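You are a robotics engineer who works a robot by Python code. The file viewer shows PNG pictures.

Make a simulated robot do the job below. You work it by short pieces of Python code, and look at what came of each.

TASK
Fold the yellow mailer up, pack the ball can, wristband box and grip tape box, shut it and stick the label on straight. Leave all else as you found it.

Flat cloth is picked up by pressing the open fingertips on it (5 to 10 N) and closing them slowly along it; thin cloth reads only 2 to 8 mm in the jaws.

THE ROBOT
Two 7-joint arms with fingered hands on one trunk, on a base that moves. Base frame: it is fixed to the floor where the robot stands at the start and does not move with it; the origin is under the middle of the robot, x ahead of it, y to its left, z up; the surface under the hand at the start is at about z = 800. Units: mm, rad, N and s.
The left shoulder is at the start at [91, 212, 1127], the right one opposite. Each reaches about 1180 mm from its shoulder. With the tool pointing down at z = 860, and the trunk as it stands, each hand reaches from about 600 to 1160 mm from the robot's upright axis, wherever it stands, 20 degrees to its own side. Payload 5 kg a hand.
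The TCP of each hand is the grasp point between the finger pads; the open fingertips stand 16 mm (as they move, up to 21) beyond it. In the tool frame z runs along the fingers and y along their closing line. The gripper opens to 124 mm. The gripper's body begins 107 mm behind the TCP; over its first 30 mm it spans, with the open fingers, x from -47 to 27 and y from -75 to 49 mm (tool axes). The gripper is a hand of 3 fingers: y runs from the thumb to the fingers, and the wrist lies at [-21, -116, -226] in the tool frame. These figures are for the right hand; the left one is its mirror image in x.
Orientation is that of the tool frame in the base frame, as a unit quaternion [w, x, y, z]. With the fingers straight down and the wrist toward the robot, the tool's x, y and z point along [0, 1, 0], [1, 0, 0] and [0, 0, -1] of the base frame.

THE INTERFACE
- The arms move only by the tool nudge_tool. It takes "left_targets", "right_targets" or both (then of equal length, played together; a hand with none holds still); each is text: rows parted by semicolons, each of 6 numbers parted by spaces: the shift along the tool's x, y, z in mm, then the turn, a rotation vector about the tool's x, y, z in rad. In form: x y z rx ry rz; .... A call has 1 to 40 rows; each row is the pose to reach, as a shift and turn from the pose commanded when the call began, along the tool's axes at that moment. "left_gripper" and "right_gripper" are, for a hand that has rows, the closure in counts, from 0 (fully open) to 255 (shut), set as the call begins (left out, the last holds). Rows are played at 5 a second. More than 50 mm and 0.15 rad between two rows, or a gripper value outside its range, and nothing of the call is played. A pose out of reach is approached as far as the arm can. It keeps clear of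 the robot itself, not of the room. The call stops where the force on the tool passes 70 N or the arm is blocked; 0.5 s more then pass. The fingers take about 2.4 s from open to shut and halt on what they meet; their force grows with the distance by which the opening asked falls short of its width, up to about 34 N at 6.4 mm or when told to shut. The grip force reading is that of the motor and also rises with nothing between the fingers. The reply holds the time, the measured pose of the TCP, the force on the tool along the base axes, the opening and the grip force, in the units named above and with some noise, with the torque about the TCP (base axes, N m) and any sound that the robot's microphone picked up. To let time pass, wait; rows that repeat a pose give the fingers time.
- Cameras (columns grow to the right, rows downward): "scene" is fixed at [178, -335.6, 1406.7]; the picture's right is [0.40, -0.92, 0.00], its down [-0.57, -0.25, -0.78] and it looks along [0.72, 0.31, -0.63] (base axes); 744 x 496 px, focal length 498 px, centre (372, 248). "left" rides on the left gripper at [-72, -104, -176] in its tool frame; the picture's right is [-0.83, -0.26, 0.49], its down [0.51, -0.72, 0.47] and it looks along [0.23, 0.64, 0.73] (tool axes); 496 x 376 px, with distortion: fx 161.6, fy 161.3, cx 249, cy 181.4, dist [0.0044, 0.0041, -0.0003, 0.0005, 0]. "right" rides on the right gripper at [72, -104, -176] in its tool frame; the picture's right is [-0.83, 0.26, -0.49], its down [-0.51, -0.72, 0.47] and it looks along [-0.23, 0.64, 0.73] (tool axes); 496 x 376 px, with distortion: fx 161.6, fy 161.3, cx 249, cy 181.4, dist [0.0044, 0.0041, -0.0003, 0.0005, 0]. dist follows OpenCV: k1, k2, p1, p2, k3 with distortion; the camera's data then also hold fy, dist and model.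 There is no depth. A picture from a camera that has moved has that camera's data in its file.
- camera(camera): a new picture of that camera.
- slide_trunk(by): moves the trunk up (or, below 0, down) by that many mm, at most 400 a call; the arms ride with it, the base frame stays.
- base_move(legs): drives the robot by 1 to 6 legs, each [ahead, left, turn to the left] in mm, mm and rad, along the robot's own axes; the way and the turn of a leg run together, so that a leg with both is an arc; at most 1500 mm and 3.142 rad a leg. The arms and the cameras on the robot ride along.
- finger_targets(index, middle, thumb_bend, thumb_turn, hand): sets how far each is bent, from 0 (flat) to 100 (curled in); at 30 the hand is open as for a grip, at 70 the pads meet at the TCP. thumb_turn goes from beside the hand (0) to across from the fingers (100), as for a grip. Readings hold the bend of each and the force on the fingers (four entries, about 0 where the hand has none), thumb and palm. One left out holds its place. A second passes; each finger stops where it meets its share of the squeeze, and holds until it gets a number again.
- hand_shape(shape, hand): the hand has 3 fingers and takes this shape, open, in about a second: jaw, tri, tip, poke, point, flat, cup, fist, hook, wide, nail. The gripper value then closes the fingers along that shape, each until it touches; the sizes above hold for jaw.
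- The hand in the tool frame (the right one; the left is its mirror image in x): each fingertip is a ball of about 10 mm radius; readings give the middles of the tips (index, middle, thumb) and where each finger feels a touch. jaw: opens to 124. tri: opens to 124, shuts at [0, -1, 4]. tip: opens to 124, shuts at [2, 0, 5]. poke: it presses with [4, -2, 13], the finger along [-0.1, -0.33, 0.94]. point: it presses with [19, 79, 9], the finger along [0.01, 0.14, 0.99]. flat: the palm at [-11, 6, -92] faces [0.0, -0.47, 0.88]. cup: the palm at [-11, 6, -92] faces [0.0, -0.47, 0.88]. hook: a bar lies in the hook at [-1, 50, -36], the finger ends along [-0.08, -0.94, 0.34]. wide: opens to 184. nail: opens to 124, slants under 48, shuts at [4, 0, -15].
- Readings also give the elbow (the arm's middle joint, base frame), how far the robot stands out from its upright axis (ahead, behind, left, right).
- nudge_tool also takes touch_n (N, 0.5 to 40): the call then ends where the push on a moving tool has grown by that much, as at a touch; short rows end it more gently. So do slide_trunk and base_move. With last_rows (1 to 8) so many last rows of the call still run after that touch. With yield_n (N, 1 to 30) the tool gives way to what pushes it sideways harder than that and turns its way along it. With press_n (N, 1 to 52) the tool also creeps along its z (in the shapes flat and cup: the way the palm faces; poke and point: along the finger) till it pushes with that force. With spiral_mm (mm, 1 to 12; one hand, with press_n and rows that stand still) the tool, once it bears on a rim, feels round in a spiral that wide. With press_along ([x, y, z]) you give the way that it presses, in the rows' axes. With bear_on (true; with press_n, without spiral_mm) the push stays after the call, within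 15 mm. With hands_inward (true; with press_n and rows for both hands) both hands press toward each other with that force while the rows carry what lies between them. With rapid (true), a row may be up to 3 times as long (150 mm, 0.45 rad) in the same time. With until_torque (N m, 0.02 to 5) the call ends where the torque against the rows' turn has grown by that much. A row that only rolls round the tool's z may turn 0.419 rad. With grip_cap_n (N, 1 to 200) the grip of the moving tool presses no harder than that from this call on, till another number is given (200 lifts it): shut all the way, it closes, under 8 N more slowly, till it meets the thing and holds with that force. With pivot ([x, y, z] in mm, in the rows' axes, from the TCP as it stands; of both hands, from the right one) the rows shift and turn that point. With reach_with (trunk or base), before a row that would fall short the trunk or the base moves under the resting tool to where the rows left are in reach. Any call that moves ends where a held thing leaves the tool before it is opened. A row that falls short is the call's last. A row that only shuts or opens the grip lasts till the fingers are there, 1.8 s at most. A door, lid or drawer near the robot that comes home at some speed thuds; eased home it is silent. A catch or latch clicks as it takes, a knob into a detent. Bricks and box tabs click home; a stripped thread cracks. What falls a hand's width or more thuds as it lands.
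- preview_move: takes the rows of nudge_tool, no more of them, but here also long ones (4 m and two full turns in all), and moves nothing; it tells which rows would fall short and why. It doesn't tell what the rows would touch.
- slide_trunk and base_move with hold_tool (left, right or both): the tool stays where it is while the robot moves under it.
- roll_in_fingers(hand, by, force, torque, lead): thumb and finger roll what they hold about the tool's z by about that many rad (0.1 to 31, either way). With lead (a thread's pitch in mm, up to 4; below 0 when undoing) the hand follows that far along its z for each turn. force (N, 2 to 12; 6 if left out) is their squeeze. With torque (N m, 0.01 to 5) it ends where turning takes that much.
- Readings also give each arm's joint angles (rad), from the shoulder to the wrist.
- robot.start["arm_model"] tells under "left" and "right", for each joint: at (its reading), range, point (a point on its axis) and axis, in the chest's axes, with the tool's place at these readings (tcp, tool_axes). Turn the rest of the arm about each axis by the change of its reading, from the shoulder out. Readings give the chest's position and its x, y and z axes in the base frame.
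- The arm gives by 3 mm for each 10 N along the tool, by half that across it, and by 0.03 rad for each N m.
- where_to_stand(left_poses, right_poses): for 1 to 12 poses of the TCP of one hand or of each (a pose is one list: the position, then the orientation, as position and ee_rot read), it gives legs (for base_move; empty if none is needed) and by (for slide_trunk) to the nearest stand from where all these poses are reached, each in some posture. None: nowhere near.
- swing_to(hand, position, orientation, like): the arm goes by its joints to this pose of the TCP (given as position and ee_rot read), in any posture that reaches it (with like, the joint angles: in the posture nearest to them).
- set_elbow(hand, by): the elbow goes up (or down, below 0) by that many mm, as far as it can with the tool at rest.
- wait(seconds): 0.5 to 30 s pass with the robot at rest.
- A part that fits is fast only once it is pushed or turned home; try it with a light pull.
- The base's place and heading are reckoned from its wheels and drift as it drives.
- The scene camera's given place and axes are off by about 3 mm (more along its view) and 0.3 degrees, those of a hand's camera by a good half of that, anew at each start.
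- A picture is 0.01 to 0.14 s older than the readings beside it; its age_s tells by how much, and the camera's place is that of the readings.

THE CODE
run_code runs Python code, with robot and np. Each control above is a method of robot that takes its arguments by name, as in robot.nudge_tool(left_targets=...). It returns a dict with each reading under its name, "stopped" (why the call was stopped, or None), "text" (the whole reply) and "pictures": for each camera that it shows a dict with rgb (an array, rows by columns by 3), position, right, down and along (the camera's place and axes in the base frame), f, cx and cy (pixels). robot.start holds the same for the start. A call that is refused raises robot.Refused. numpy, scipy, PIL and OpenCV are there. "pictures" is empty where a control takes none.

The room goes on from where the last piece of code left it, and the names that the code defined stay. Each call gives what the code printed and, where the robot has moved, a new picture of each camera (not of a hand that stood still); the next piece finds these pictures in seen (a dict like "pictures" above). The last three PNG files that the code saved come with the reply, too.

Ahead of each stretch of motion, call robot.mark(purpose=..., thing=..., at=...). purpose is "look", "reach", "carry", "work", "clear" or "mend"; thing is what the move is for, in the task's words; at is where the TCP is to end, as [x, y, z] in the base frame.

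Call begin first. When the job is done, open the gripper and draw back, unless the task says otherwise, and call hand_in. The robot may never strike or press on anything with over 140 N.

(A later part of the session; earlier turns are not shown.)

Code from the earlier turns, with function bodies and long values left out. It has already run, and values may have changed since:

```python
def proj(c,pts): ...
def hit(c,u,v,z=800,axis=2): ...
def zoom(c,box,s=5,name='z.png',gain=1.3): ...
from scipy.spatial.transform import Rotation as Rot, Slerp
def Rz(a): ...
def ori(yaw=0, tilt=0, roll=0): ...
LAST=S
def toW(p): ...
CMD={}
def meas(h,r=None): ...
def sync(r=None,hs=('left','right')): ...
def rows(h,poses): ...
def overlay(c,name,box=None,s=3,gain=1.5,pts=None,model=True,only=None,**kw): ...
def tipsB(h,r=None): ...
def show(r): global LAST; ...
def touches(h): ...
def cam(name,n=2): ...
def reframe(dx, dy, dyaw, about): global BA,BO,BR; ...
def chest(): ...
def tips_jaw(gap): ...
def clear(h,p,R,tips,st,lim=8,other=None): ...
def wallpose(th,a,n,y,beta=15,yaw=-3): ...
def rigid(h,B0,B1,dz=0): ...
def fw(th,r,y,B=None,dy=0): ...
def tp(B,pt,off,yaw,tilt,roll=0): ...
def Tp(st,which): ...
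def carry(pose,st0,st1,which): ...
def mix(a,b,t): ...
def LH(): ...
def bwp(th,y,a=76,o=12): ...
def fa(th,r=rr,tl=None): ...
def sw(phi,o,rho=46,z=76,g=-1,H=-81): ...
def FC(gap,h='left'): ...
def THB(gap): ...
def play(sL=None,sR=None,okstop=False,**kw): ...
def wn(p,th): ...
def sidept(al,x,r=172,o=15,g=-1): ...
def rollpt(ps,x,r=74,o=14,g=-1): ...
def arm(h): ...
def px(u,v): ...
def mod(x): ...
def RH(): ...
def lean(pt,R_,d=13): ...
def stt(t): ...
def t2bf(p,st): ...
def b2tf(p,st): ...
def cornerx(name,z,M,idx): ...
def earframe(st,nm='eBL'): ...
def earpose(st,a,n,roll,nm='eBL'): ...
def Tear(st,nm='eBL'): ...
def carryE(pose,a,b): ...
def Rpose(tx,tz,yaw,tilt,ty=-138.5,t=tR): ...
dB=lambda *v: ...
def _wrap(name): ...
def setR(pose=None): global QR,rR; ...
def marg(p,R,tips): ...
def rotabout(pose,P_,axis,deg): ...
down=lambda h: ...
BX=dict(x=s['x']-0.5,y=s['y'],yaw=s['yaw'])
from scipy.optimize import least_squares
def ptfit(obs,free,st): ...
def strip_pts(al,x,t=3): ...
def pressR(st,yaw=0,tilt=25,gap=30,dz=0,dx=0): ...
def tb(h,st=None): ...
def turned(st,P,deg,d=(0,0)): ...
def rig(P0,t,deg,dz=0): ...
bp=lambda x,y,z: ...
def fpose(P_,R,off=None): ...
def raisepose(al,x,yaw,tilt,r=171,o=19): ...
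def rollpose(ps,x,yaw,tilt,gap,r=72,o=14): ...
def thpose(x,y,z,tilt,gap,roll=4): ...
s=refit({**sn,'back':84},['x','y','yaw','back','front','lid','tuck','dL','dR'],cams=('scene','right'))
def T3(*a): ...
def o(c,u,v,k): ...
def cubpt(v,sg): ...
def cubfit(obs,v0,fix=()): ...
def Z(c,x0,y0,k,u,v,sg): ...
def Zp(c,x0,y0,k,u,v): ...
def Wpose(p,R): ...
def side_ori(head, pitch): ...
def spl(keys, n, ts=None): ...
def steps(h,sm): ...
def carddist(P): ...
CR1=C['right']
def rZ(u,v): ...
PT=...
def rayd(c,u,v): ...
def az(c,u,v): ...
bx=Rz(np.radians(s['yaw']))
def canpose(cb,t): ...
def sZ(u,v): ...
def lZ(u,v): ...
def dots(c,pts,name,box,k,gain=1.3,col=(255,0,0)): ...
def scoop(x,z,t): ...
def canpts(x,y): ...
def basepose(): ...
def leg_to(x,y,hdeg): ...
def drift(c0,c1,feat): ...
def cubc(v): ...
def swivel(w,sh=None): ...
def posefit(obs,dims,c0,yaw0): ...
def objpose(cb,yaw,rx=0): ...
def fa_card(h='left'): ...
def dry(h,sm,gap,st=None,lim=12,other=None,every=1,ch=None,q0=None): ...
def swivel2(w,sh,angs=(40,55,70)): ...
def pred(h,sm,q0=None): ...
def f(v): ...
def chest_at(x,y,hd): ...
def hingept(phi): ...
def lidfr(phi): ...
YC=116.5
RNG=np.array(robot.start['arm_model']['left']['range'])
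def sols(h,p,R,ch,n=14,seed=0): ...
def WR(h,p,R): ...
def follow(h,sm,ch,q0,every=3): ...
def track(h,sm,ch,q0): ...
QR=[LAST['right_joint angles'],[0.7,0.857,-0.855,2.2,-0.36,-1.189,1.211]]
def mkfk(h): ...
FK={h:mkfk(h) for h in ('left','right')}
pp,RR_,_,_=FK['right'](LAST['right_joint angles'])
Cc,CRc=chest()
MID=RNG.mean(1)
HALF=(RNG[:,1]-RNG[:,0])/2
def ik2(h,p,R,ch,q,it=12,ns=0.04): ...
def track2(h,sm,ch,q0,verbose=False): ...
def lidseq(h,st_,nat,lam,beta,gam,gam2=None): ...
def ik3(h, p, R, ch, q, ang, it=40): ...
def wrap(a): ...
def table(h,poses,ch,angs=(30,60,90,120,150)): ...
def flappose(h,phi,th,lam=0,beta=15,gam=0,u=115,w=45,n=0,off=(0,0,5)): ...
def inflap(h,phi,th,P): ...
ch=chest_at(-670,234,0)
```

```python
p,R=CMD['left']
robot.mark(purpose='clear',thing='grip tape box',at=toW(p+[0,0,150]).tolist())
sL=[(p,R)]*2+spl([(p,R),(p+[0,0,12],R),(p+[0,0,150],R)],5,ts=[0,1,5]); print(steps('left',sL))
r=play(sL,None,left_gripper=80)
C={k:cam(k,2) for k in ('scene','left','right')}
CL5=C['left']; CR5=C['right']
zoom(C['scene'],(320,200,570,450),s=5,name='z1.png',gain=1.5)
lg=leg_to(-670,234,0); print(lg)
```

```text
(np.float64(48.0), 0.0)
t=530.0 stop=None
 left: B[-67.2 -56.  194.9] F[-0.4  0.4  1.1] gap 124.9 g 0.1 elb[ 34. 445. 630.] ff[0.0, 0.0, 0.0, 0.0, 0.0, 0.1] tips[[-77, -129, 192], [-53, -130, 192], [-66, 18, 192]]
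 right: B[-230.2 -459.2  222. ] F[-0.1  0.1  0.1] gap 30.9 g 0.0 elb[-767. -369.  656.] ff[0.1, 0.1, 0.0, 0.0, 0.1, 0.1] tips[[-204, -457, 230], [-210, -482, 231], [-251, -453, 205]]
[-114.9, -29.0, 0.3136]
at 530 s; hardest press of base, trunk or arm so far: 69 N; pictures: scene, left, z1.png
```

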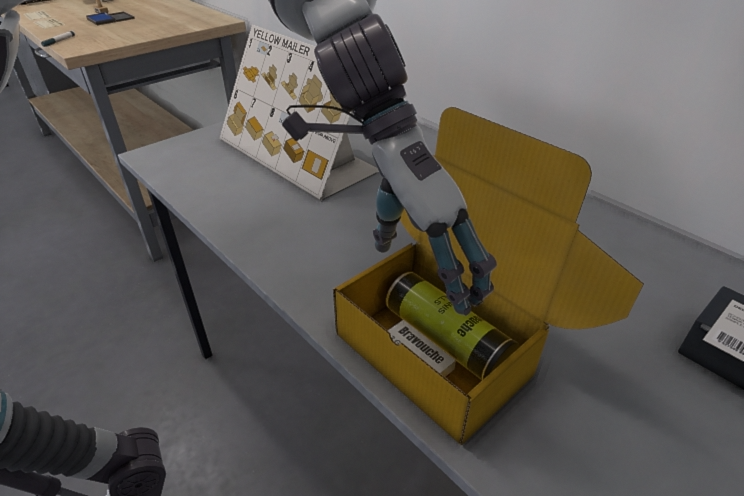

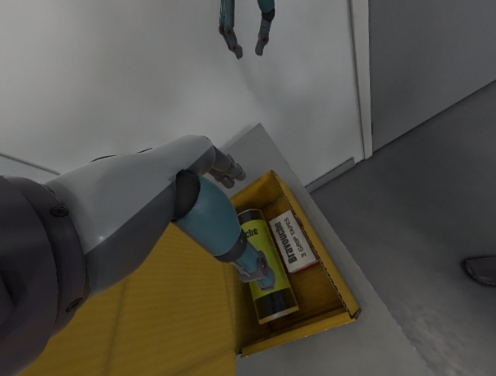

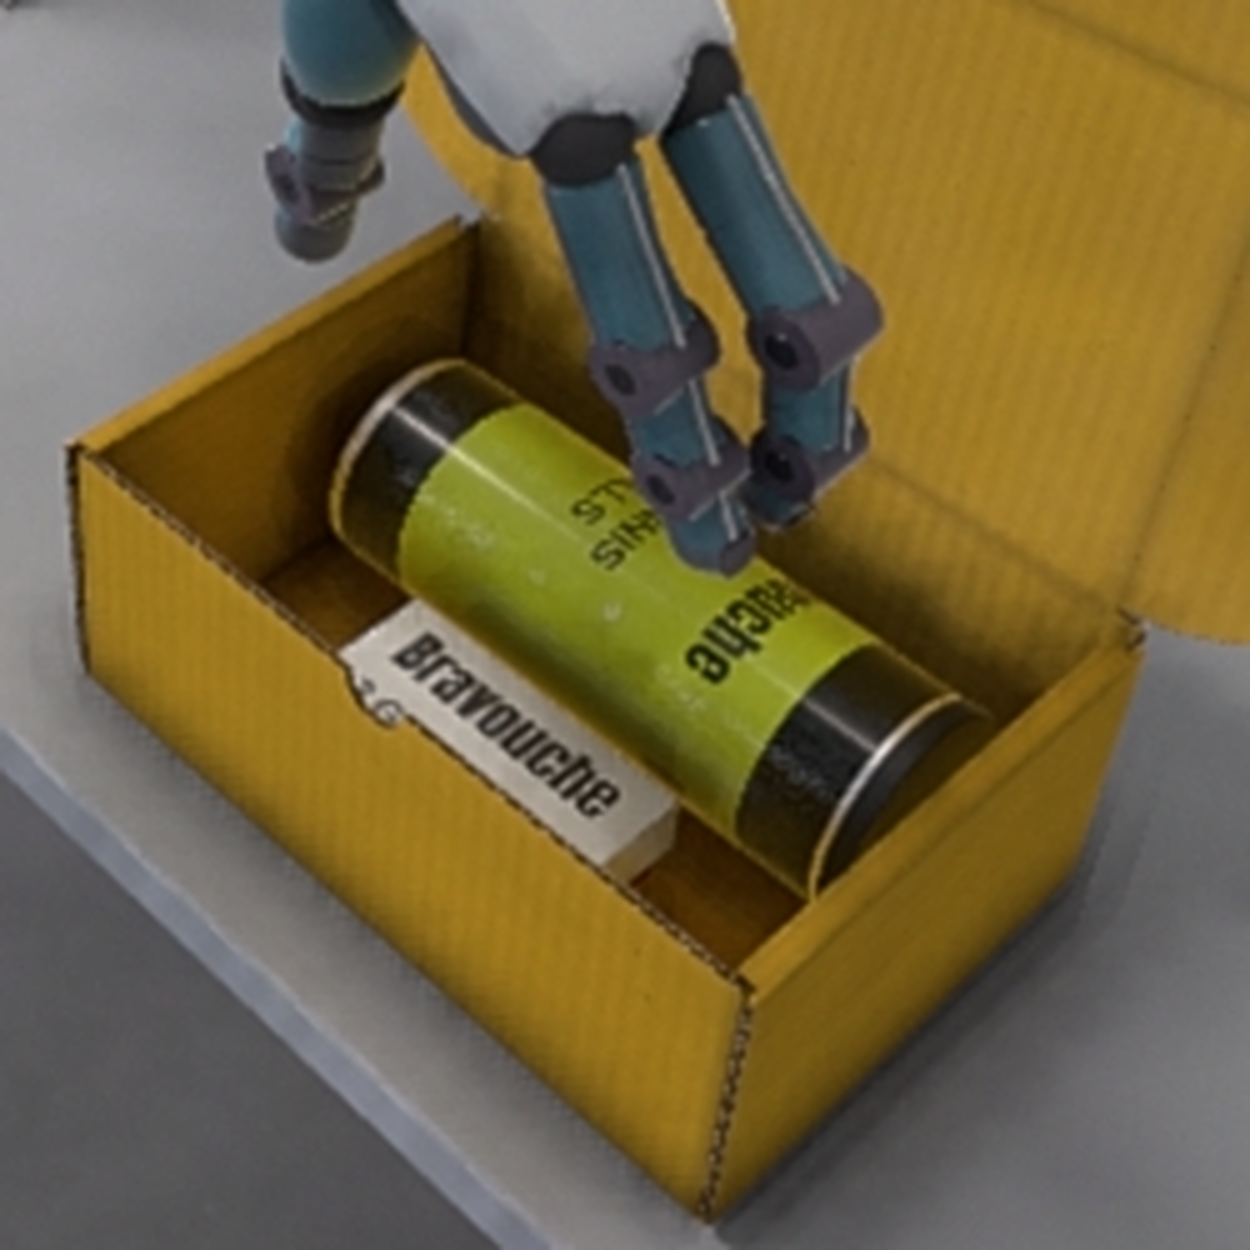

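```python
zoom(CL5,(225,160,375,370),s=6,name='z1.png',gain=1.7)
robot.mark(purpose='reach',thing='yellow mailer, dust flaps',at=toW(flappose('left',-6,0,42,18,12)[0]).tolist())
r=robot.base_move(legs=[lg]); show(r); sync(r); print(r['stopped'],basepose())
C={k:cam(k,3) for k in ('scene','left','right')}
CR6=C['right']; CL6=C['left']
overlay(C['right'],'z2.png',box=(0,0,260,260),s=5)
overlay(C['left'],'z3.png',box=(130,60,430,376),s=4)
```

```text
t=531.6 stop=None
 left: B[-112.8   95.1  194.2] F[ 1.1 -0.7 -0.6] gap 124.9 g 0.0 elb[-175.  602.  626.] ff[0.0, 0.0, 0.1, 0.1, 0.0, 0.1] tips[[-100, 23, 192], [-76, 29, 192], [-134, 166, 191]]
 right: B[-144.6 -338.1  221.1] F[ 1.4  1.1 -0.1] gap 30.9 g 0.1 elb[-681. -416.  657.] ff[0.0, 0.0, 0.1, 0.0, 0.0, 0.1] tips[[-121, -328, 229], [-119, -353, 230], [-166, -338, 204]]
None (np.float64(-667.9017757950726), np.float64(232.33170958786147), np.float64(-0.09341051354690509))
at 532 s; hardest press of base, trunk or arm so far: 69 N; pictures: scene, right, left, z1.png, z2.png, z3.png
```

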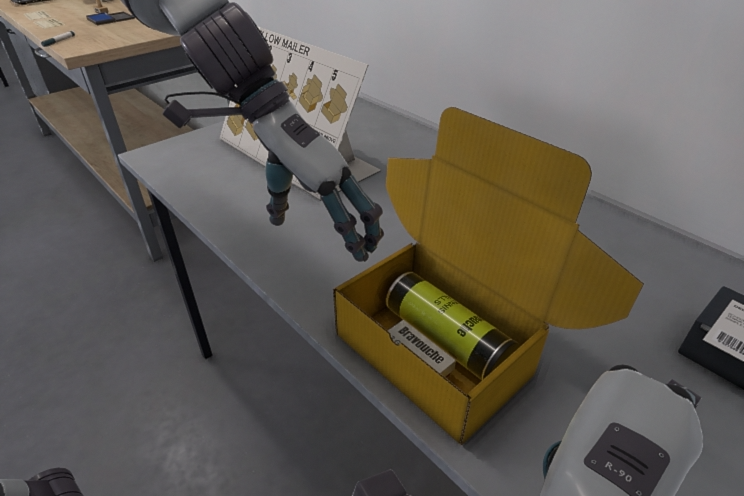

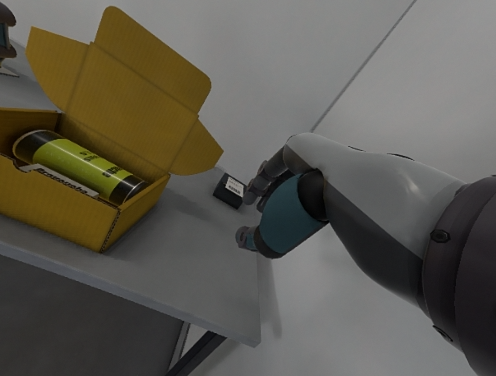

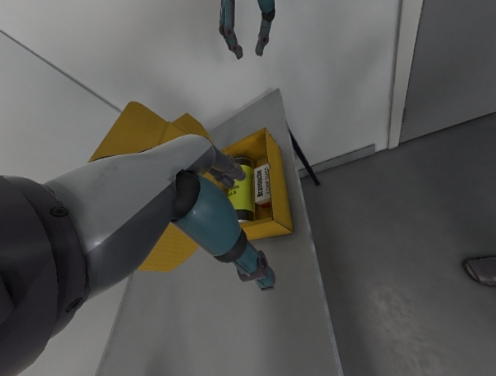

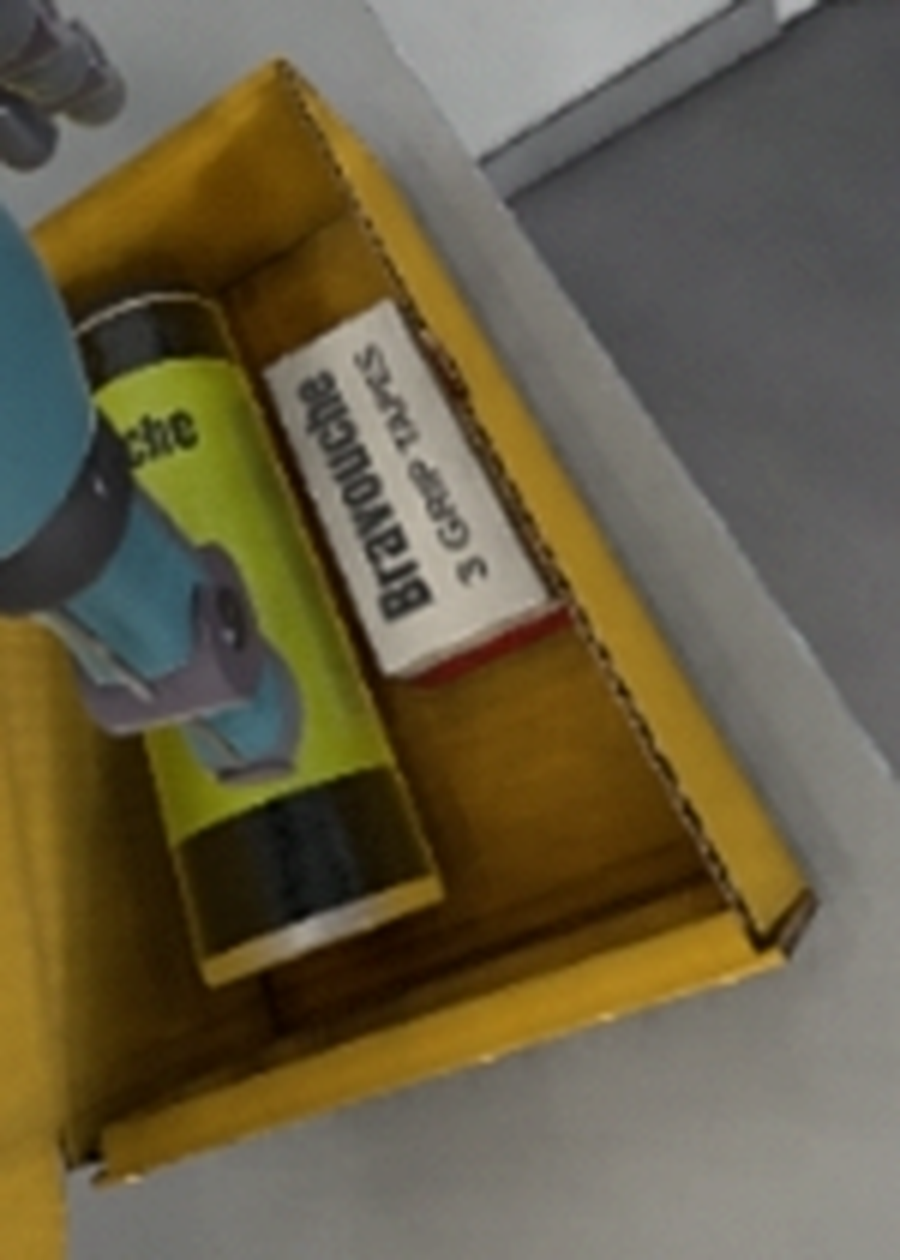

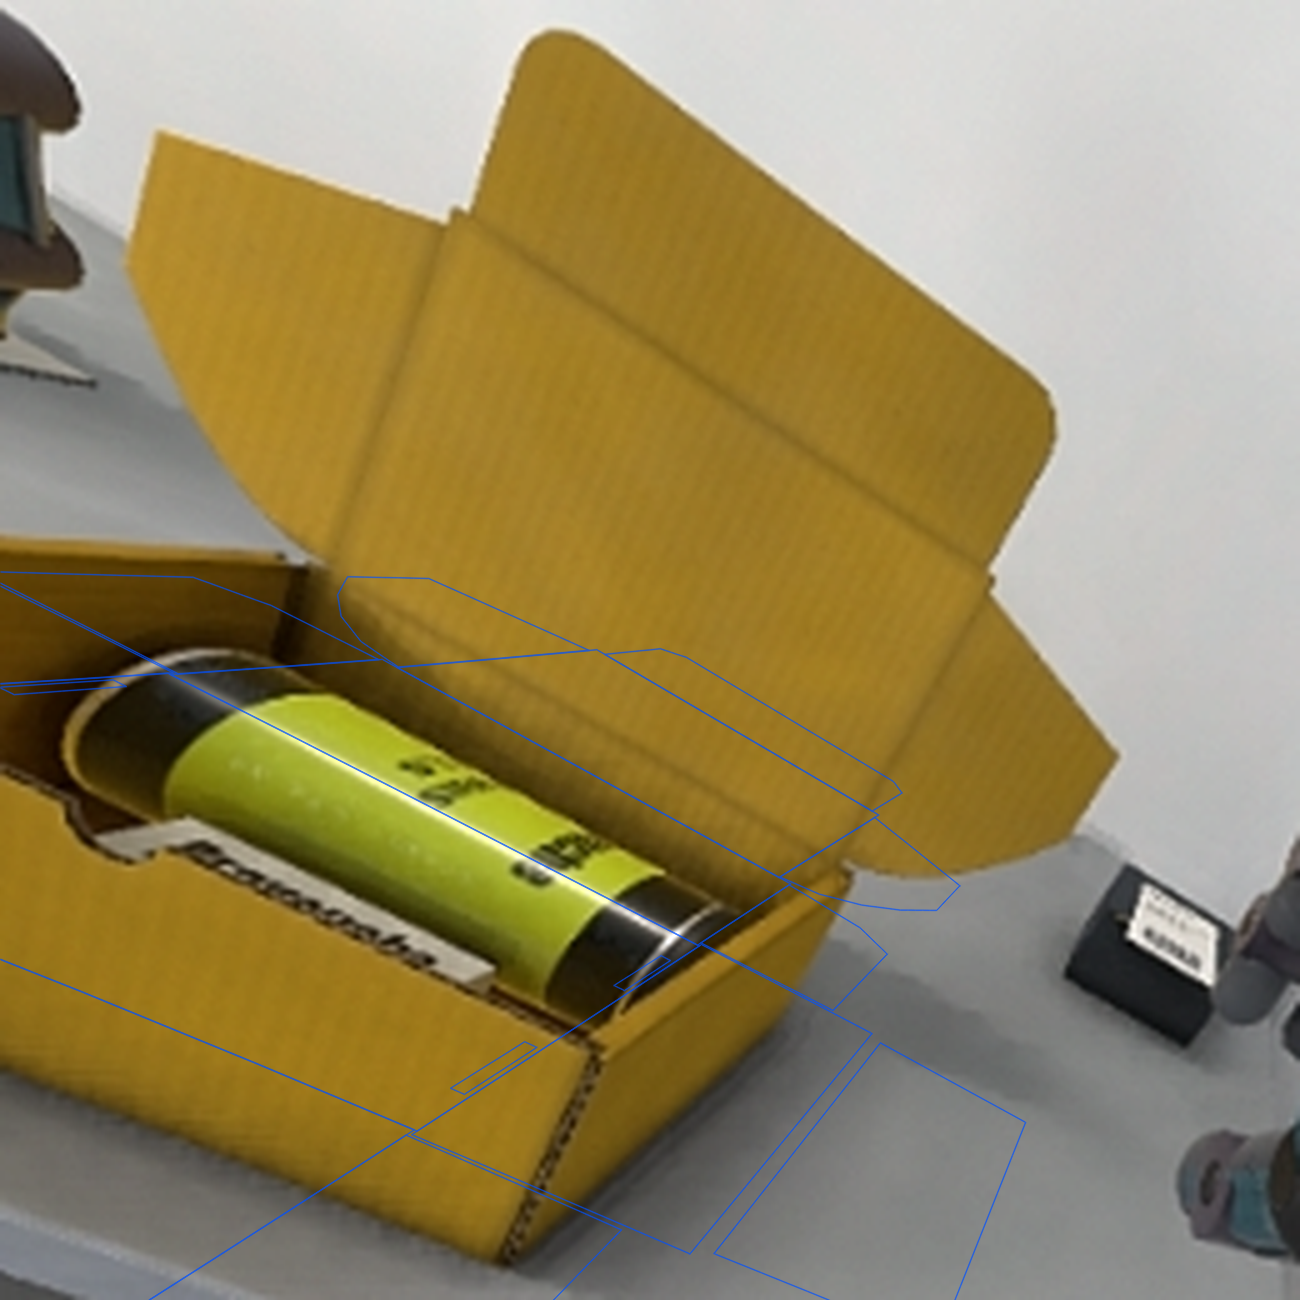

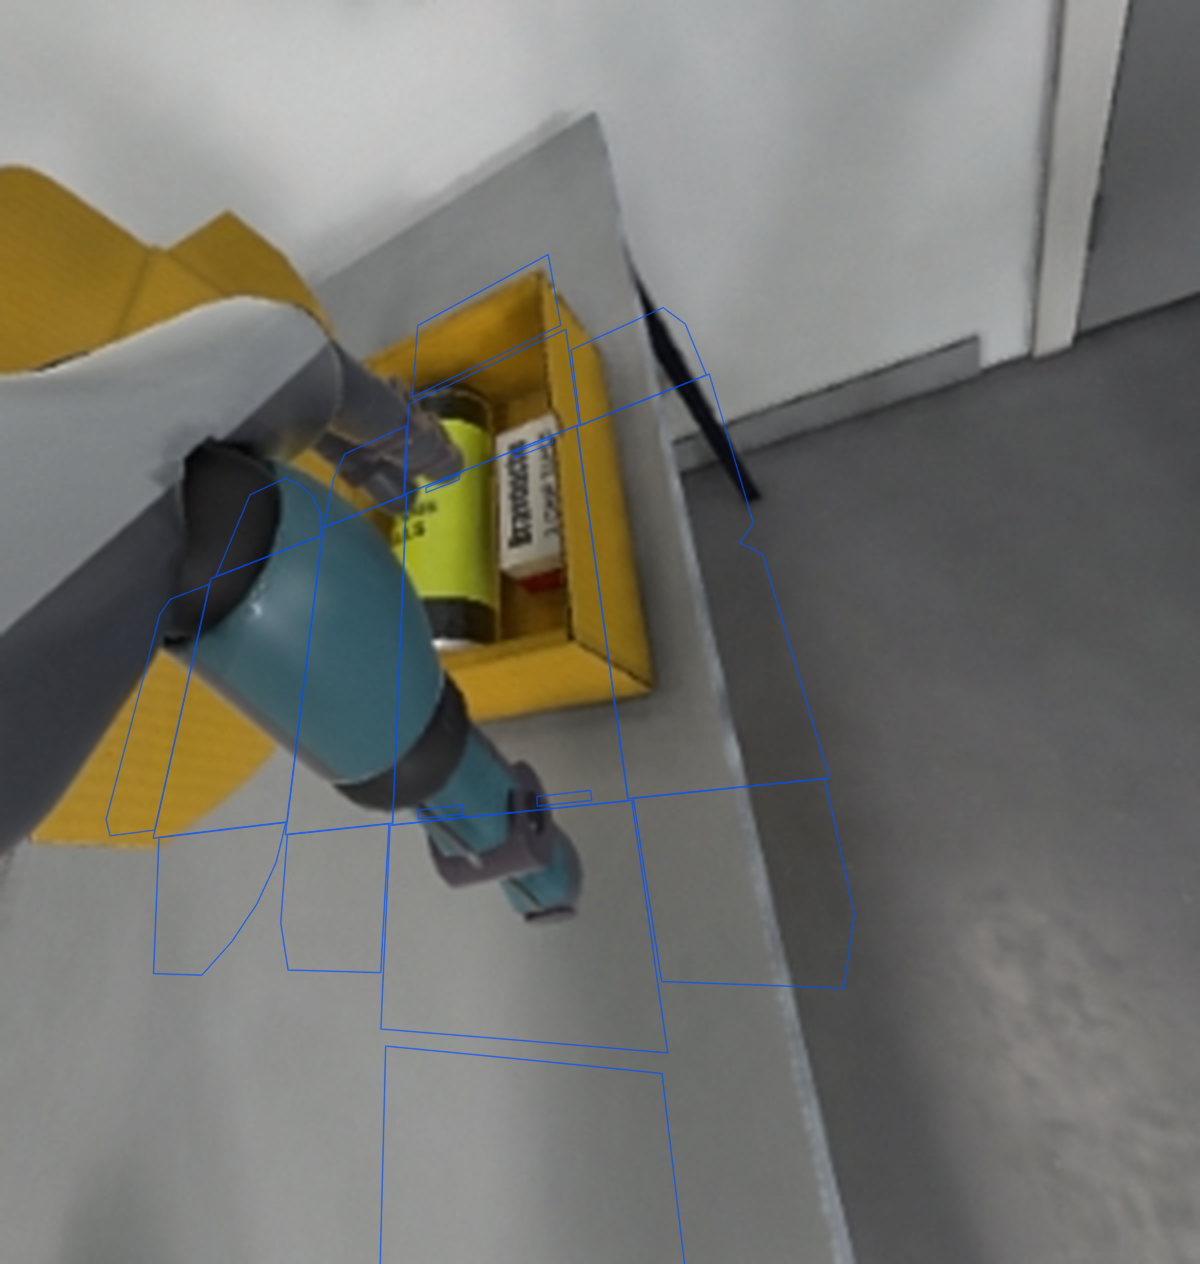

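```python
Sn=C['scene']
obsR=dict(lidL=(452,208),lidR=(995,580),dLtip=(157,129),dL2=(125,260),dRtip=(1120,756),dR2=(1068,838),tBR=(852,872),tBL=(285,553),tFR=(606,1047),bFR=(505,1266))
P3d={k:T3(Zp(Sn,320,90,4,*PT[k][0]),Zp(CR1,0,10,5,*PT[k][1])) for k in obsR}
m=np.array([0,-57,0.])
def f(v): return np.concatenate([np.array(proj(CR6,m+Rz(np.radians(v[2]))@(P3d[k]-m)+[v[0],v[1],0])).ravel()-(np.array(obsR[k])/5-.5) for k in obsR])
rr=least_squares(f,[0,0,0],loss='soft_l1'); print(np.round(rr.x,2),np.round(rr.fun,1))
# left camera: front corners before (CL5) and now (CL6)
for nm_,a_,b_,z in [('tFR',(281,58),(541,270),102),('tFL',(757,953),(570,641),100),('bFL',(817,895),(653,690),0)]:
    print(nm_,np.round(hit(*Zp(CL5,225,160,6,*a_),z),1),np.round(hit(*Zp(CL6,130,60,4,*b_),z),1))
print('white top',[np.round(t2bf(hit(*Zp(CL5,225,160,6,*a_),43),s),1).tolist() for a_ in [(388,297),(549,598),(387,677),(265,367)]])
print('can end',[np.round(t2bf(hit(*Zp(CL5,225,160,6,*a_),39),s),1).tolist() for a_ in [(443,900),(210,988)]])
print('left wall inner top',[np.round(t2bf(hit(*Zp(CL5,225,160,6,*a_),102),s),1).tolist() for a_ in [(735,910),(105,1130)]],'outer',[np.round(t2bf(hit(*Zp(CL5,225,160,6,*a_),102),s),1).tolist() for a_ in [(785,962),(97,1185)]])
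```

```text
[-0.65  1.6  -0.26] [ 0.1  0.4 -0.1 -0.2  0.   0.5 -0.3  0.7 -0.2  0.2  0.5 -0.3  0.2  1.
 -1.2 -0.  -0.6 -0.6  0.5 -0.2]
tFR [-107.4 -183.3  102. ] [-109.3 -182.   102. ]
tFL [-101.5   72.3  100. ] [-101.5   70.8  100. ]
bFL [-105.1   72.9    0. ] [-103.2   71.2    0. ]
white top [[-59.9, -54.5, 43.0], [-60.1, 52.0, 43.0], [-5.1, 52.7, 43.0], [-6.2, -55.5, 43.0]]
can end [[5.5, 105.0, 39.0], [84.3, 104.3, 39.0]]
left wall inner top [[-74.2, 122.6, 102.0], [82.1, 122.0, 102.0]] outer [[-77.7, 131.2, 102.0], [87.0, 130.0, 102.0]]
at 532 s; hardest press of base, trunk or arm so far: 69 N; pictures: none, as the robot has not moved
```

```python
reframe(-0.4,0.8,-0.2,np.array([0,-57,0.])); sync(LAST)
s.update(y=-56.5); BX.update(y=s['y'])
LAM,BET,GAM=42,16,12
def startpose(h,du=0): return flappose(h,-6,0,LAM,BET,GAM,u=112+du,w=43,n=3)
def foldpose(h,phi,th): return flappose(h,phi,th,LAM*max(0,1-th/55),BET,GAM,u=112,w=43+2*min(1,th/55),n=3*max(0,1-th/55))
def transit(h,n):
    p0,R0_=CMD[h]; ph,Rh=startpose(h,42); Rs_=Slerp([0,1],Rot.from_matrix([R0_,Rh]))
    if h=='left': keys=[(p0,R0_),(np.array([-25,125,262.]),Rs_(0.6).as_matrix()),(ph+[-25,4,4],Rs_(0.92).as_matrix()),(ph,Rh)]; ts=[0,5,8.5,10]
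    else: keys=[(p0,R0_),(np.array([-35,-290,265.]),Rs_(0.55).as_matrix()),(ph+[-22,-12,5],Rs_(0.9).as_matrix()),(ph,Rh)]; ts=[0,5.5,8.8,10]
    return spl(keys,n,ts=ts)
for h in ('left','right'):
    sm=transit(h,20); print(h,steps(h,sm))
    print([(i,c_) for i,(p,R) in enumerate(sm) for c_ in clear(h,p,R,tips_jaw(50 if i>6 or h=='right' else 125),s,lim=12)])
    p,R=startpose(h); print([inflap(h,-6,0,p+R@(t*([-1,1,1] if h=='left' else 1))) for t in tips_jaw(50)],clear(h,p,R,tips_jaw(50),s,lim=14))
    full=sm+[startpose(h)]+[foldpose(h,-6,t) for t in np.linspace(0,100,11)[1:]]+[foldpose(h,f,98) for f in np.linspace(-6,54,10)[1:]]
    print(robot.preview_move(**{h+'_targets':rows(h,full)})['text'][:400])
    print(track2(h,full,chest(),LAST[h+'_joint angles']))
```

```text
left (np.float64(14.4), 0.067)
[(17, 'dL:thT 12'), (19, 'lid:midT 8'), (19, 'tuck:midT 11'), (19, 'dL:midT 9')]
[[106, 23, 33], [114, 7, 17], [108, 66, -23]] ['lid:midT 8', 'dL:midT 7']
every row is in reach
left fingertips at the last pose, as now bent (base frame): [[664.0, -176.0, 927.0], [674.0, -178.0, 949.0], [688.0, -32.0, 929.0]]
(0.0, (0.37, 4, 37), 0.23, 528, [1.6, 0.3, -1.9, 2.1, -0.2, -1.5, 0.4])
right (np.float64(17.3), 0.121)
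[(19, 'lid:midT 8'), (19, 'tuck:midT 11'), (19, 'dR:midT 9')]
[[106, 23, 33], [114, 7, 17], [108, 66, -23]] ['lid:midT 8', 'dR:midT 7']
right hand would fall short: row 39, 40 (row 39: joint 5, 7 at its end (1 is at the shoulder); short by 13.0 mm and 0.105 rad; another posture of the arm reaches the last pose; with reach_with the robot looks for a place from which the rows are in reach)
right fingertips at the last pose, as now bent (base frame): [[601.0, -284.0, 925.0], [608.0, -290.0, 948.0], [568.0, -325.0, 932.0]]
(240.4, (0.0, 3, 38), 0.75, -461, [2.8, 2.0, -2.6, 2.3, -2.9, 0.2, 2.6])
at 532 s; hardest press of base, trunk or arm so far: 69 N; pictures: scene
```

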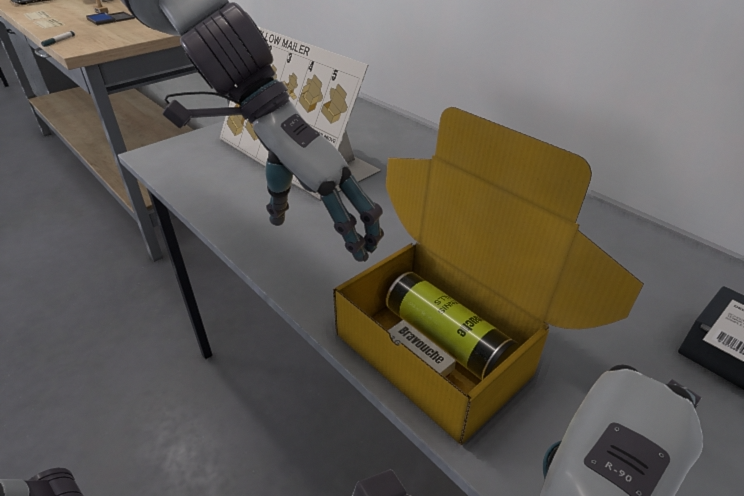

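```python
def foldposeG(h,phi,th,bet,gam): return flappose(h,phi,th,LAM*max(0,1-th/55),bet,GAM+(gam-GAM)*min(1,th/90),u=112,w=43+2*min(1,th/55),n=3*max(0,1-th/55))
for bet in (6,16,26):
  for gam in (-12,0,12,22):
    BET=bet
    full=transit('right',12)+[startpose('right')]+[foldposeG('right',-6,t,bet,gam) for t in np.linspace(0,100,11)[1:]]+[foldposeG('right',f,98,bet,gam) for f in np.linspace(-6,58,17)[1:]]
    print(bet,gam,robot.preview_move(right_targets=rows('right',full))['text'].split('\n')[0][:150])
BET=16
```

```text
6 -12 every row is in reach
6 0 every row is in reach
6 12 every row is in reach
6 22 every row is in reach
16 -12 every row is in reach
16 0 right hand would fall short: row 37 (row 37: joint 3 at its end (1 is at the shoulder); short by 7.0 mm and 0.052 rad; another posture of the arm reac
16 12 right hand would fall short: row 36, 37, 38, 39 (row 36: joint 5, 7 at its end (1 is at the shoulder); short by 11.0 mm and 0.087 rad; another posture
16 22 right hand would fall short: row 35 (row 35: joint 7 at its end (1 is at the shoulder); short by 10.0 mm and 0.07 rad; another posture of the arm reac
26 -12 every row is in reach
26 0 right hand would fall short: row 35 (row 35: joint 3 at its end (1 is at the shoulder); short by 9.0 mm and 0.07 rad; another posture of the arm reach
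26 12 right hand would fall short: row 34, 35, 36, 37, 38, 39 (row 34: joint 3, 5 at its end (1 is at the shoulder); short by 9.0 mm and 0.07 rad; another p
26 22 every row is in reach
at 532 s; hardest press of base, trunk or arm so far: 69 N; pictures: scene
```

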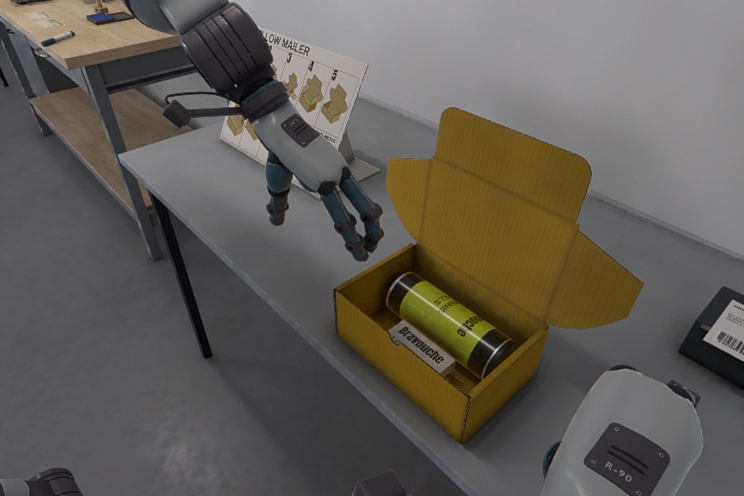

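```python
BET=8
def foldpose(h,phi,th): return foldposeG(h,phi,th,BET,2)
sL=transit('left',19); sR=transit('right',19)
for h,sm in (('left',sL),('right',sR)):
    print(steps(h,sm),[(i,c_) for i,(p,R) in enumerate(sm) for c_ in clear(h,p,R,tips_jaw(50 if i>6 or h=='right' else 125),s,lim=8)])
    p,R=startpose(h); print([inflap(h,-6,0,p+R@(t*([-1,1,1] if h=='left' else 1))) for t in tips_jaw(50)],clear(h,p,R,tips_jaw(50),s,lim=14))
```

```text
(np.float64(15.2), 0.07) [(18, 'dL:midT 8')]
[[103, 24, 33], [109, 7, 17], [111, 67, -23]] ['lid:midT 8', 'dL:midT 7']
(np.float64(18.3), 0.13) [(18, 'dR:midT 8')]
[[103, 24, 33], [109, 7, 17], [111, 67, -23]] ['lid:midT 8', 'dR:midT 7']
at 532 s; hardest press of base, trunk or arm so far: 69 N; pictures: none, as the robot has not moved
```

```python
def hoverpose(h): return flappose(h,-6,0,LAM,BET,GAM,u=112+38,w=43,n=5)
_sp=startpose
def transit(h,n):
    p0,R0_=CMD[h]; ph,Rh=hoverpose(h); Rs_=Slerp([0,1],Rot.from_matrix([R0_,Rh]))
    if h=='left': keys=[(p0,R0_),(np.array([-25,125,262.]),Rs_(0.6).as_matrix()),(ph+[-25,4,8],Rs_(0.92).as_matrix()),(ph,Rh)]; ts=[0,5,8.5,10]
    else: keys=[(p0,R0_),(np.array([-35,-290,265.]),Rs_(0.55).as_matrix()),(ph+[-22,-12,9],Rs_(0.9).as_matrix()),(ph,Rh)]; ts=[0,5.5,8.8,10]
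    return spl(keys,n,ts=ts)
sL=transit('left',19); sR=transit('right',19)
for h,sm in (('left',sL),('right',sR)): print([(i,c_) for i,(p,R) in enumerate(sm) for c_ in clear(h,p,R,tips_jaw(50 if i>6 or h=='right' else 125),s,lim=8)])
r=play(sL,sR,left_gripper=187,right_gripper=153)
for h in ('left','right'): print([inflap(h,-6,0,t) for t in tipsB(h)],LAST[h+'_joint angles'])
C={k:cam(k,2) for k in ('scene','left','right')}
def lidpts(phi,thL,thR,al=0):
    H,eu,en=lidfr(phi); out=[]
    for sg,th in ((1,thL),(-1,thR)):
        ey=np.array([0,sg,0.]); t=np.radians(th); ew=ey*np.cos(t)+en*np.sin(t)
        out+=[bp(*(H+ey*YC+eu*u+ew*w)) for u,w in [(0,0),(159,0),(153,0),(137,45),(121,89),(70,89)]]
        et=eu*np.cos(np.radians(al))+en*np.sin(np.radians(al))
        out+=[bp(*(H+ey*y+eu*159+et*t_)) for y,t_ in [(113,0),(113,53),(88,78)]]
    return out
dots(C['left'],lidpts(-6,0,0),'z1.png',(100,60,400,376),4,gain=1.5); dots(C['right'],lidpts(-6,0,0),'z2.png',(100,60,400,376),4,gain=1.5)
```

```text
[]
[]
t=537.9 stop=None
 left: B[ 70.5 102.3 255.3] F[ 1.3  0.5 -0.2] gap 48.4 g 0.0 elb[-134.  541.  502.] ff[0.0, 0.0, 0.0, 0.0, 0.0, 0.0] tips[[40, 85, 250], [56, 68, 254], [97, 126, 251]]
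 right: B[  67.6 -218.   256.4] F[0.7 0.6 0.4] gap 48.0 g 0.0 elb[-297. -353.  503.] ff[0.1, 0.0, 0.0, 0.0, 0.0, 0.0] tips[[36, -199, 251], [54, -183, 254], [94, -243, 253]]
[[146, 26, 37], [151, 9, 21], [152, 67, -19]] [2.037, 0.278, -1.66, 1.253, 2.299, -1.3, -1.592]
[[147, 26, 39], [152, 9, 21], [155, 69, -20]] [2.079, 0.962, -1.738, 1.136, -0.852, 1.784, 0.932]
at 538 s; hardest press of base, trunk or arm so far: 69 N; pictures: scene, right, left, z1.png, z2.png
```

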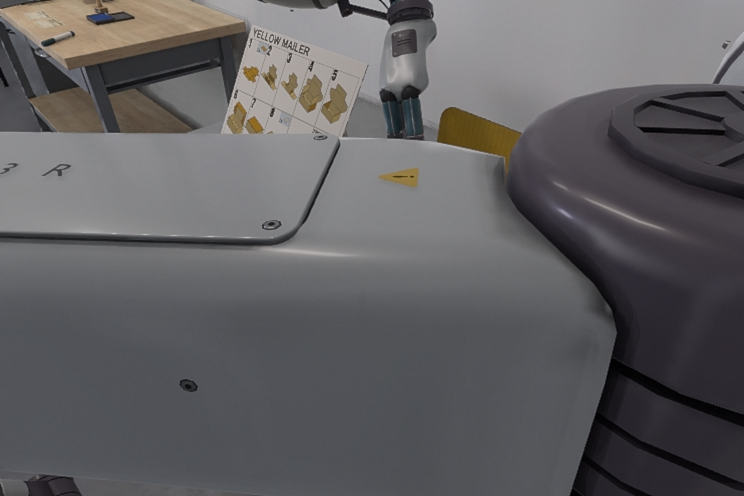

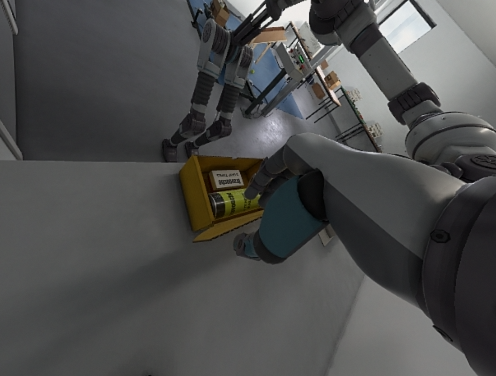

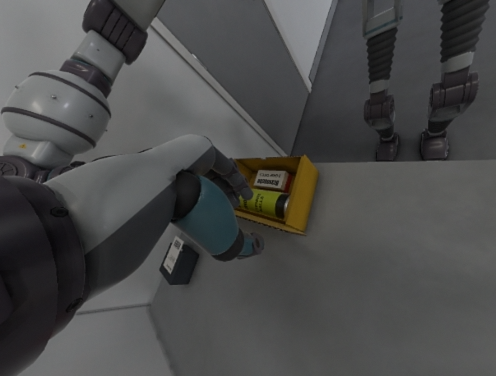

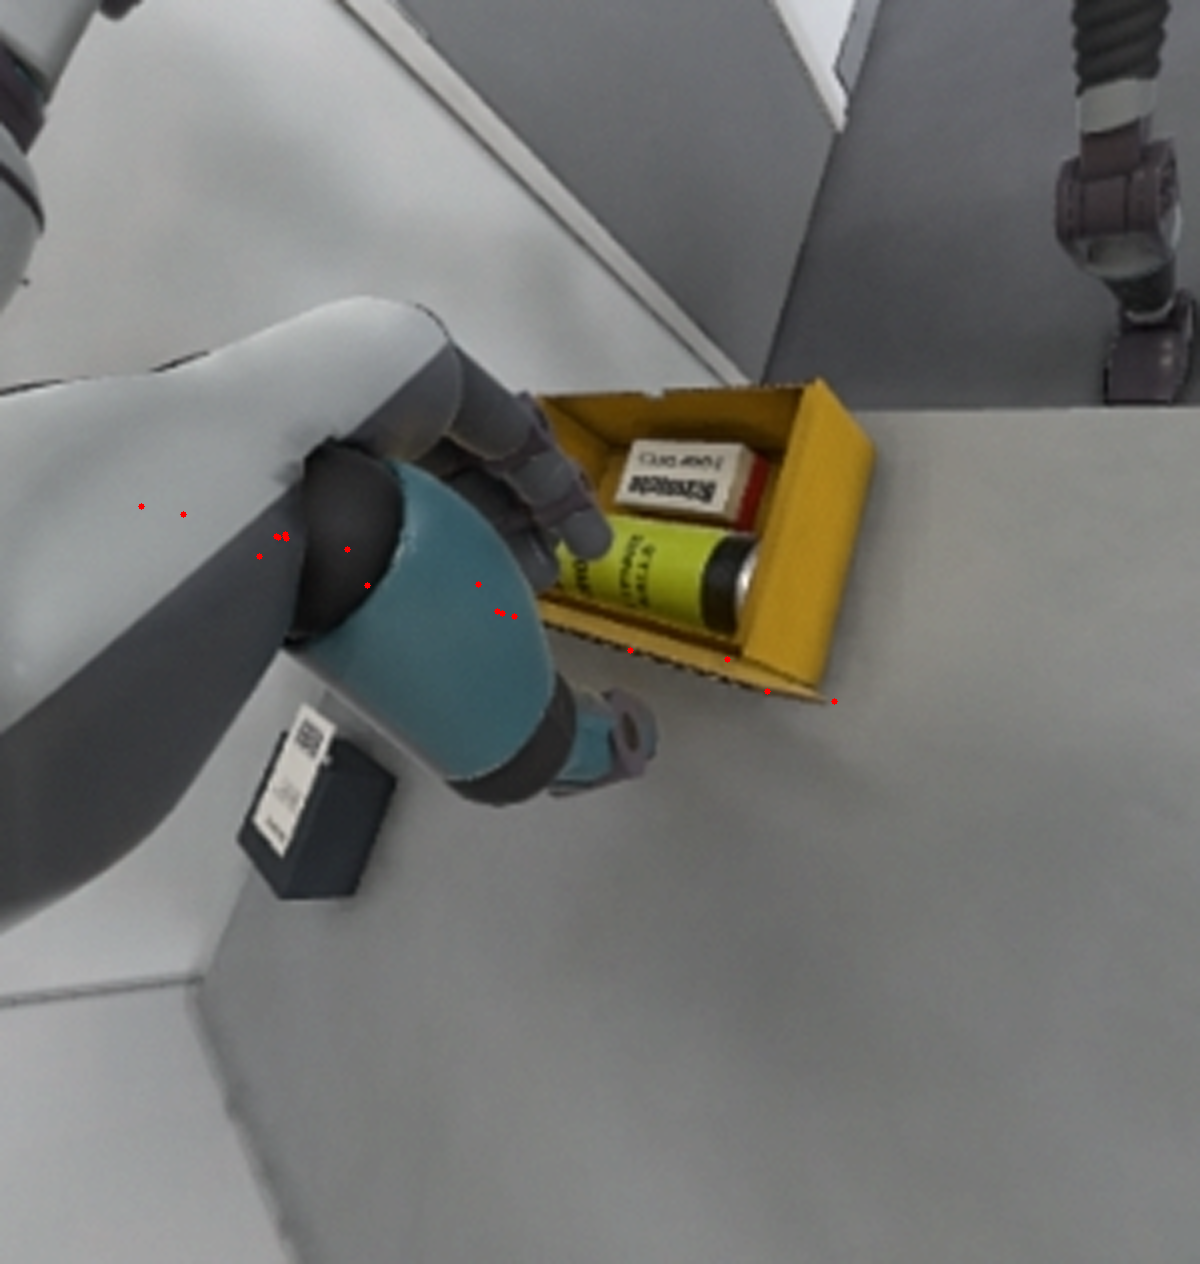

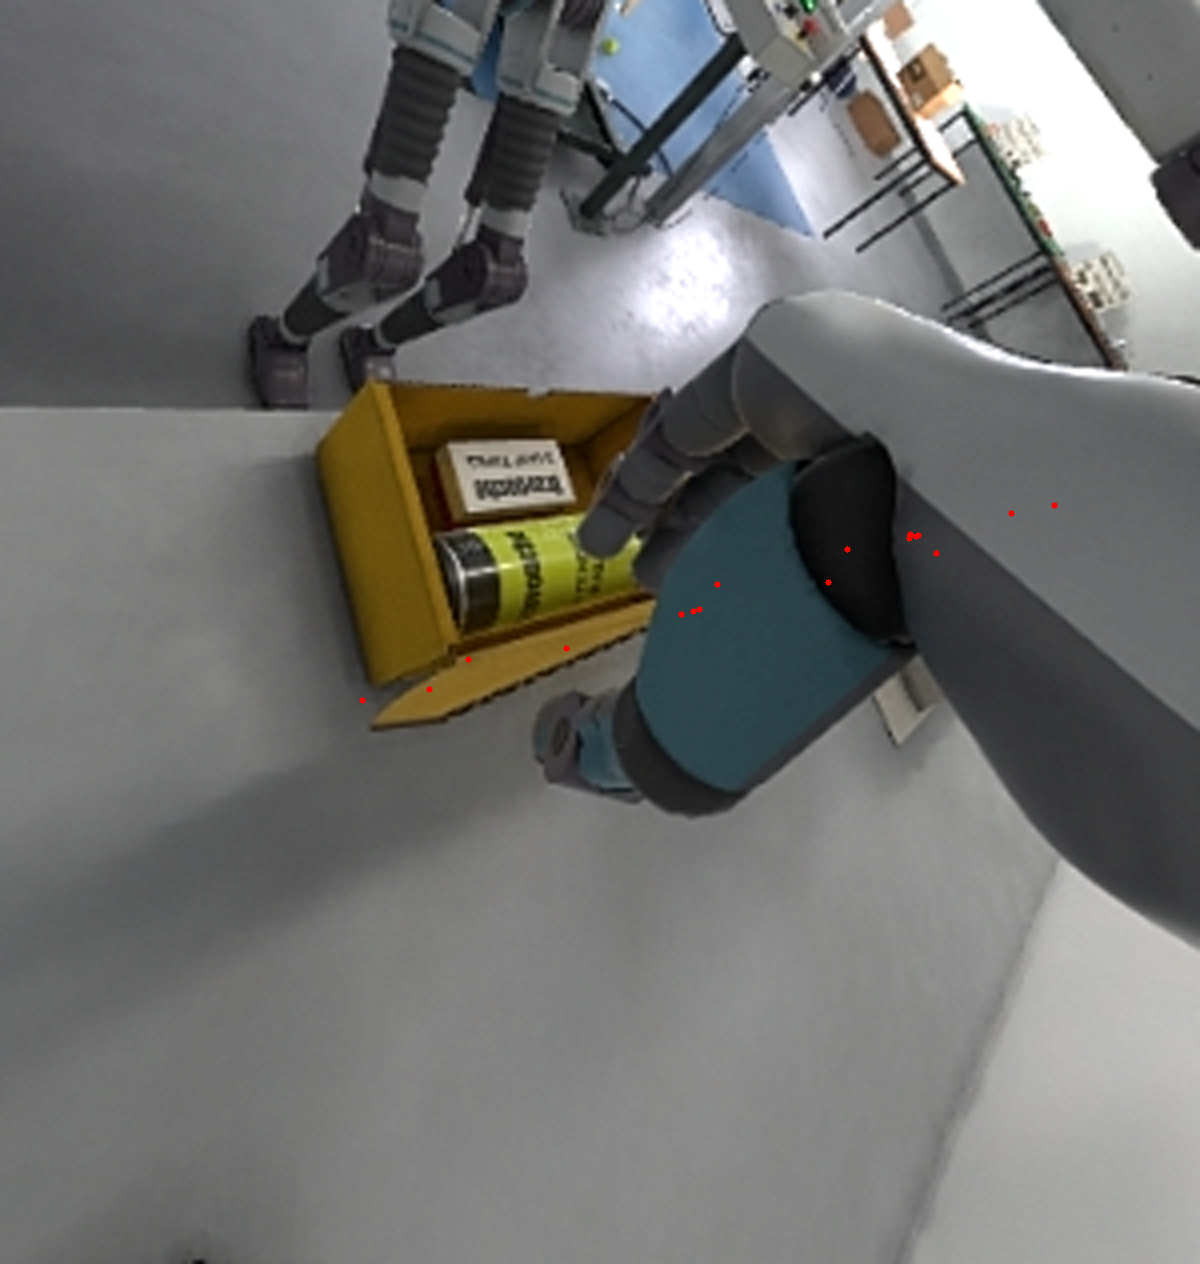

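```python
CL7=C['left']; CR7=C['right']
for a_,z in [((440,720),221.5),((372,728),171),((643,630),243)]:
    P_=hit(*Zp(CR7,100,60,4,*a_),z); print('R',np.round(P_,1),inflap('right',-6,0,P_))
for a_,z in [((765,694),221.5),((826,702),171),((545,627),250)]:
    P_=hit(*Zp(CL7,100,60,4,*a_),z); print('L',np.round(P_,1),inflap('left',-6,0,P_))
for h in ('left','right'): print(CMD[h][0]-meas(h)[0])
zoom(CL7,(150,225,210,295),s=16,name='z1.png',gain=1.5)
```

```text
R [  81.2 -262.4  221.5] [122, 88, -10]
R [  76.6 -262.1  171. ] [71, 88, -10]
R [  76.1 -185.9  243. ] [143, 12, -2]
L [ 75.9 147.5 221.5] [121, 88, -1]
L [ 70.6 145.3 171. ] [70, 86, -1]
L [ 77.7  73.2 250. ] [150, 14, 0]
[1.53200762 0.53891523 0.32620051]
[ 1.71313099  0.42142838 -0.77379949]
at 538 s; hardest press of base, trunk or arm so far: 69 N; pictures: z1.png
```

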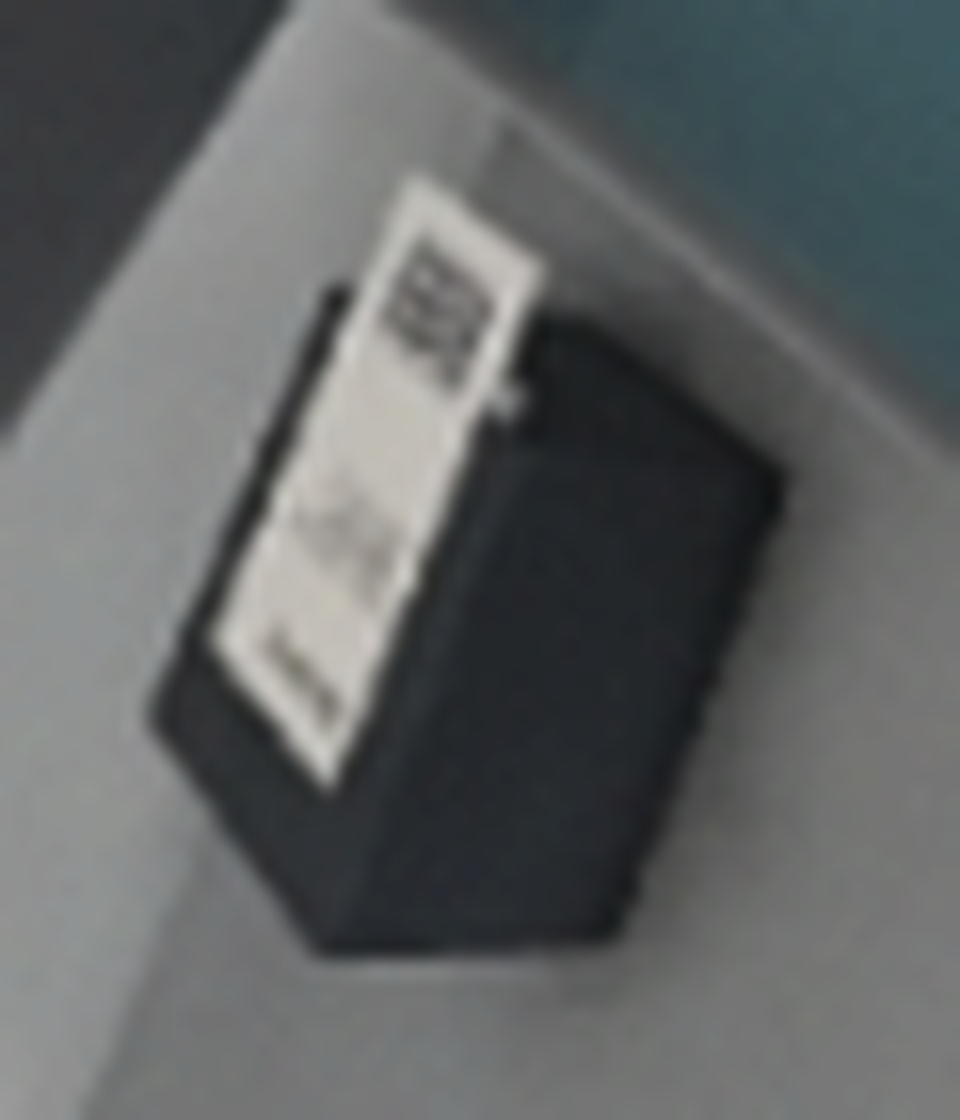

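```python
tl=flappose('left',-6,0,LAM,BET,GAM,u=112,w=43,n=1.5); tr=flappose('right',-6,0,LAM,BET,GAM,u=112,w=42,n=-3)
r=play(spl([CMD['left'],(tl[0]+[1.7,0,20],tl[1]),tl],3,ts=[0,1,3]),spl([CMD['right'],(tr[0]+[2.5,0,24],tr[1]),tr],3,ts=[0,1,3]),okstop=True)
for h in ('left','right'): print([inflap(h,-6,0,t) for t in tipsB(h)],touches(h))
```

```text
t=539.5 stop=None
 left: B[ 69.9 103.3 217.8] F[0.9 0.3 0.4] gap 48.4 g 0.0 elb[-135.  540.  479.] ff[0.0, 0.0, 0.0, 0.0, 0.1, 0.1] tips[[40, 86, 212], [56, 69, 216], [97, 127, 213]]
 right: B[  70.3 -217.2  219.4] F[0.2 0.4 0.3] gap 48.0 g 0.0 elb[-294. -352.  486.] ff[0.0, 0.0, 0.0, 0.1, 0.0, 0.1] tips[[39, -198, 214], [57, -182, 217], [97, -242, 216]]
  off by right [-3.  -0.6  2.4]
[[108, 27, 34], [114, 10, 18], [115, 68, -22]] []
[[110, 25, 32], [115, 8, 15], [118, 68, -26]] []
at 540 s; hardest press of base, trunk or arm so far: 69 N; pictures: scene, right, left
```

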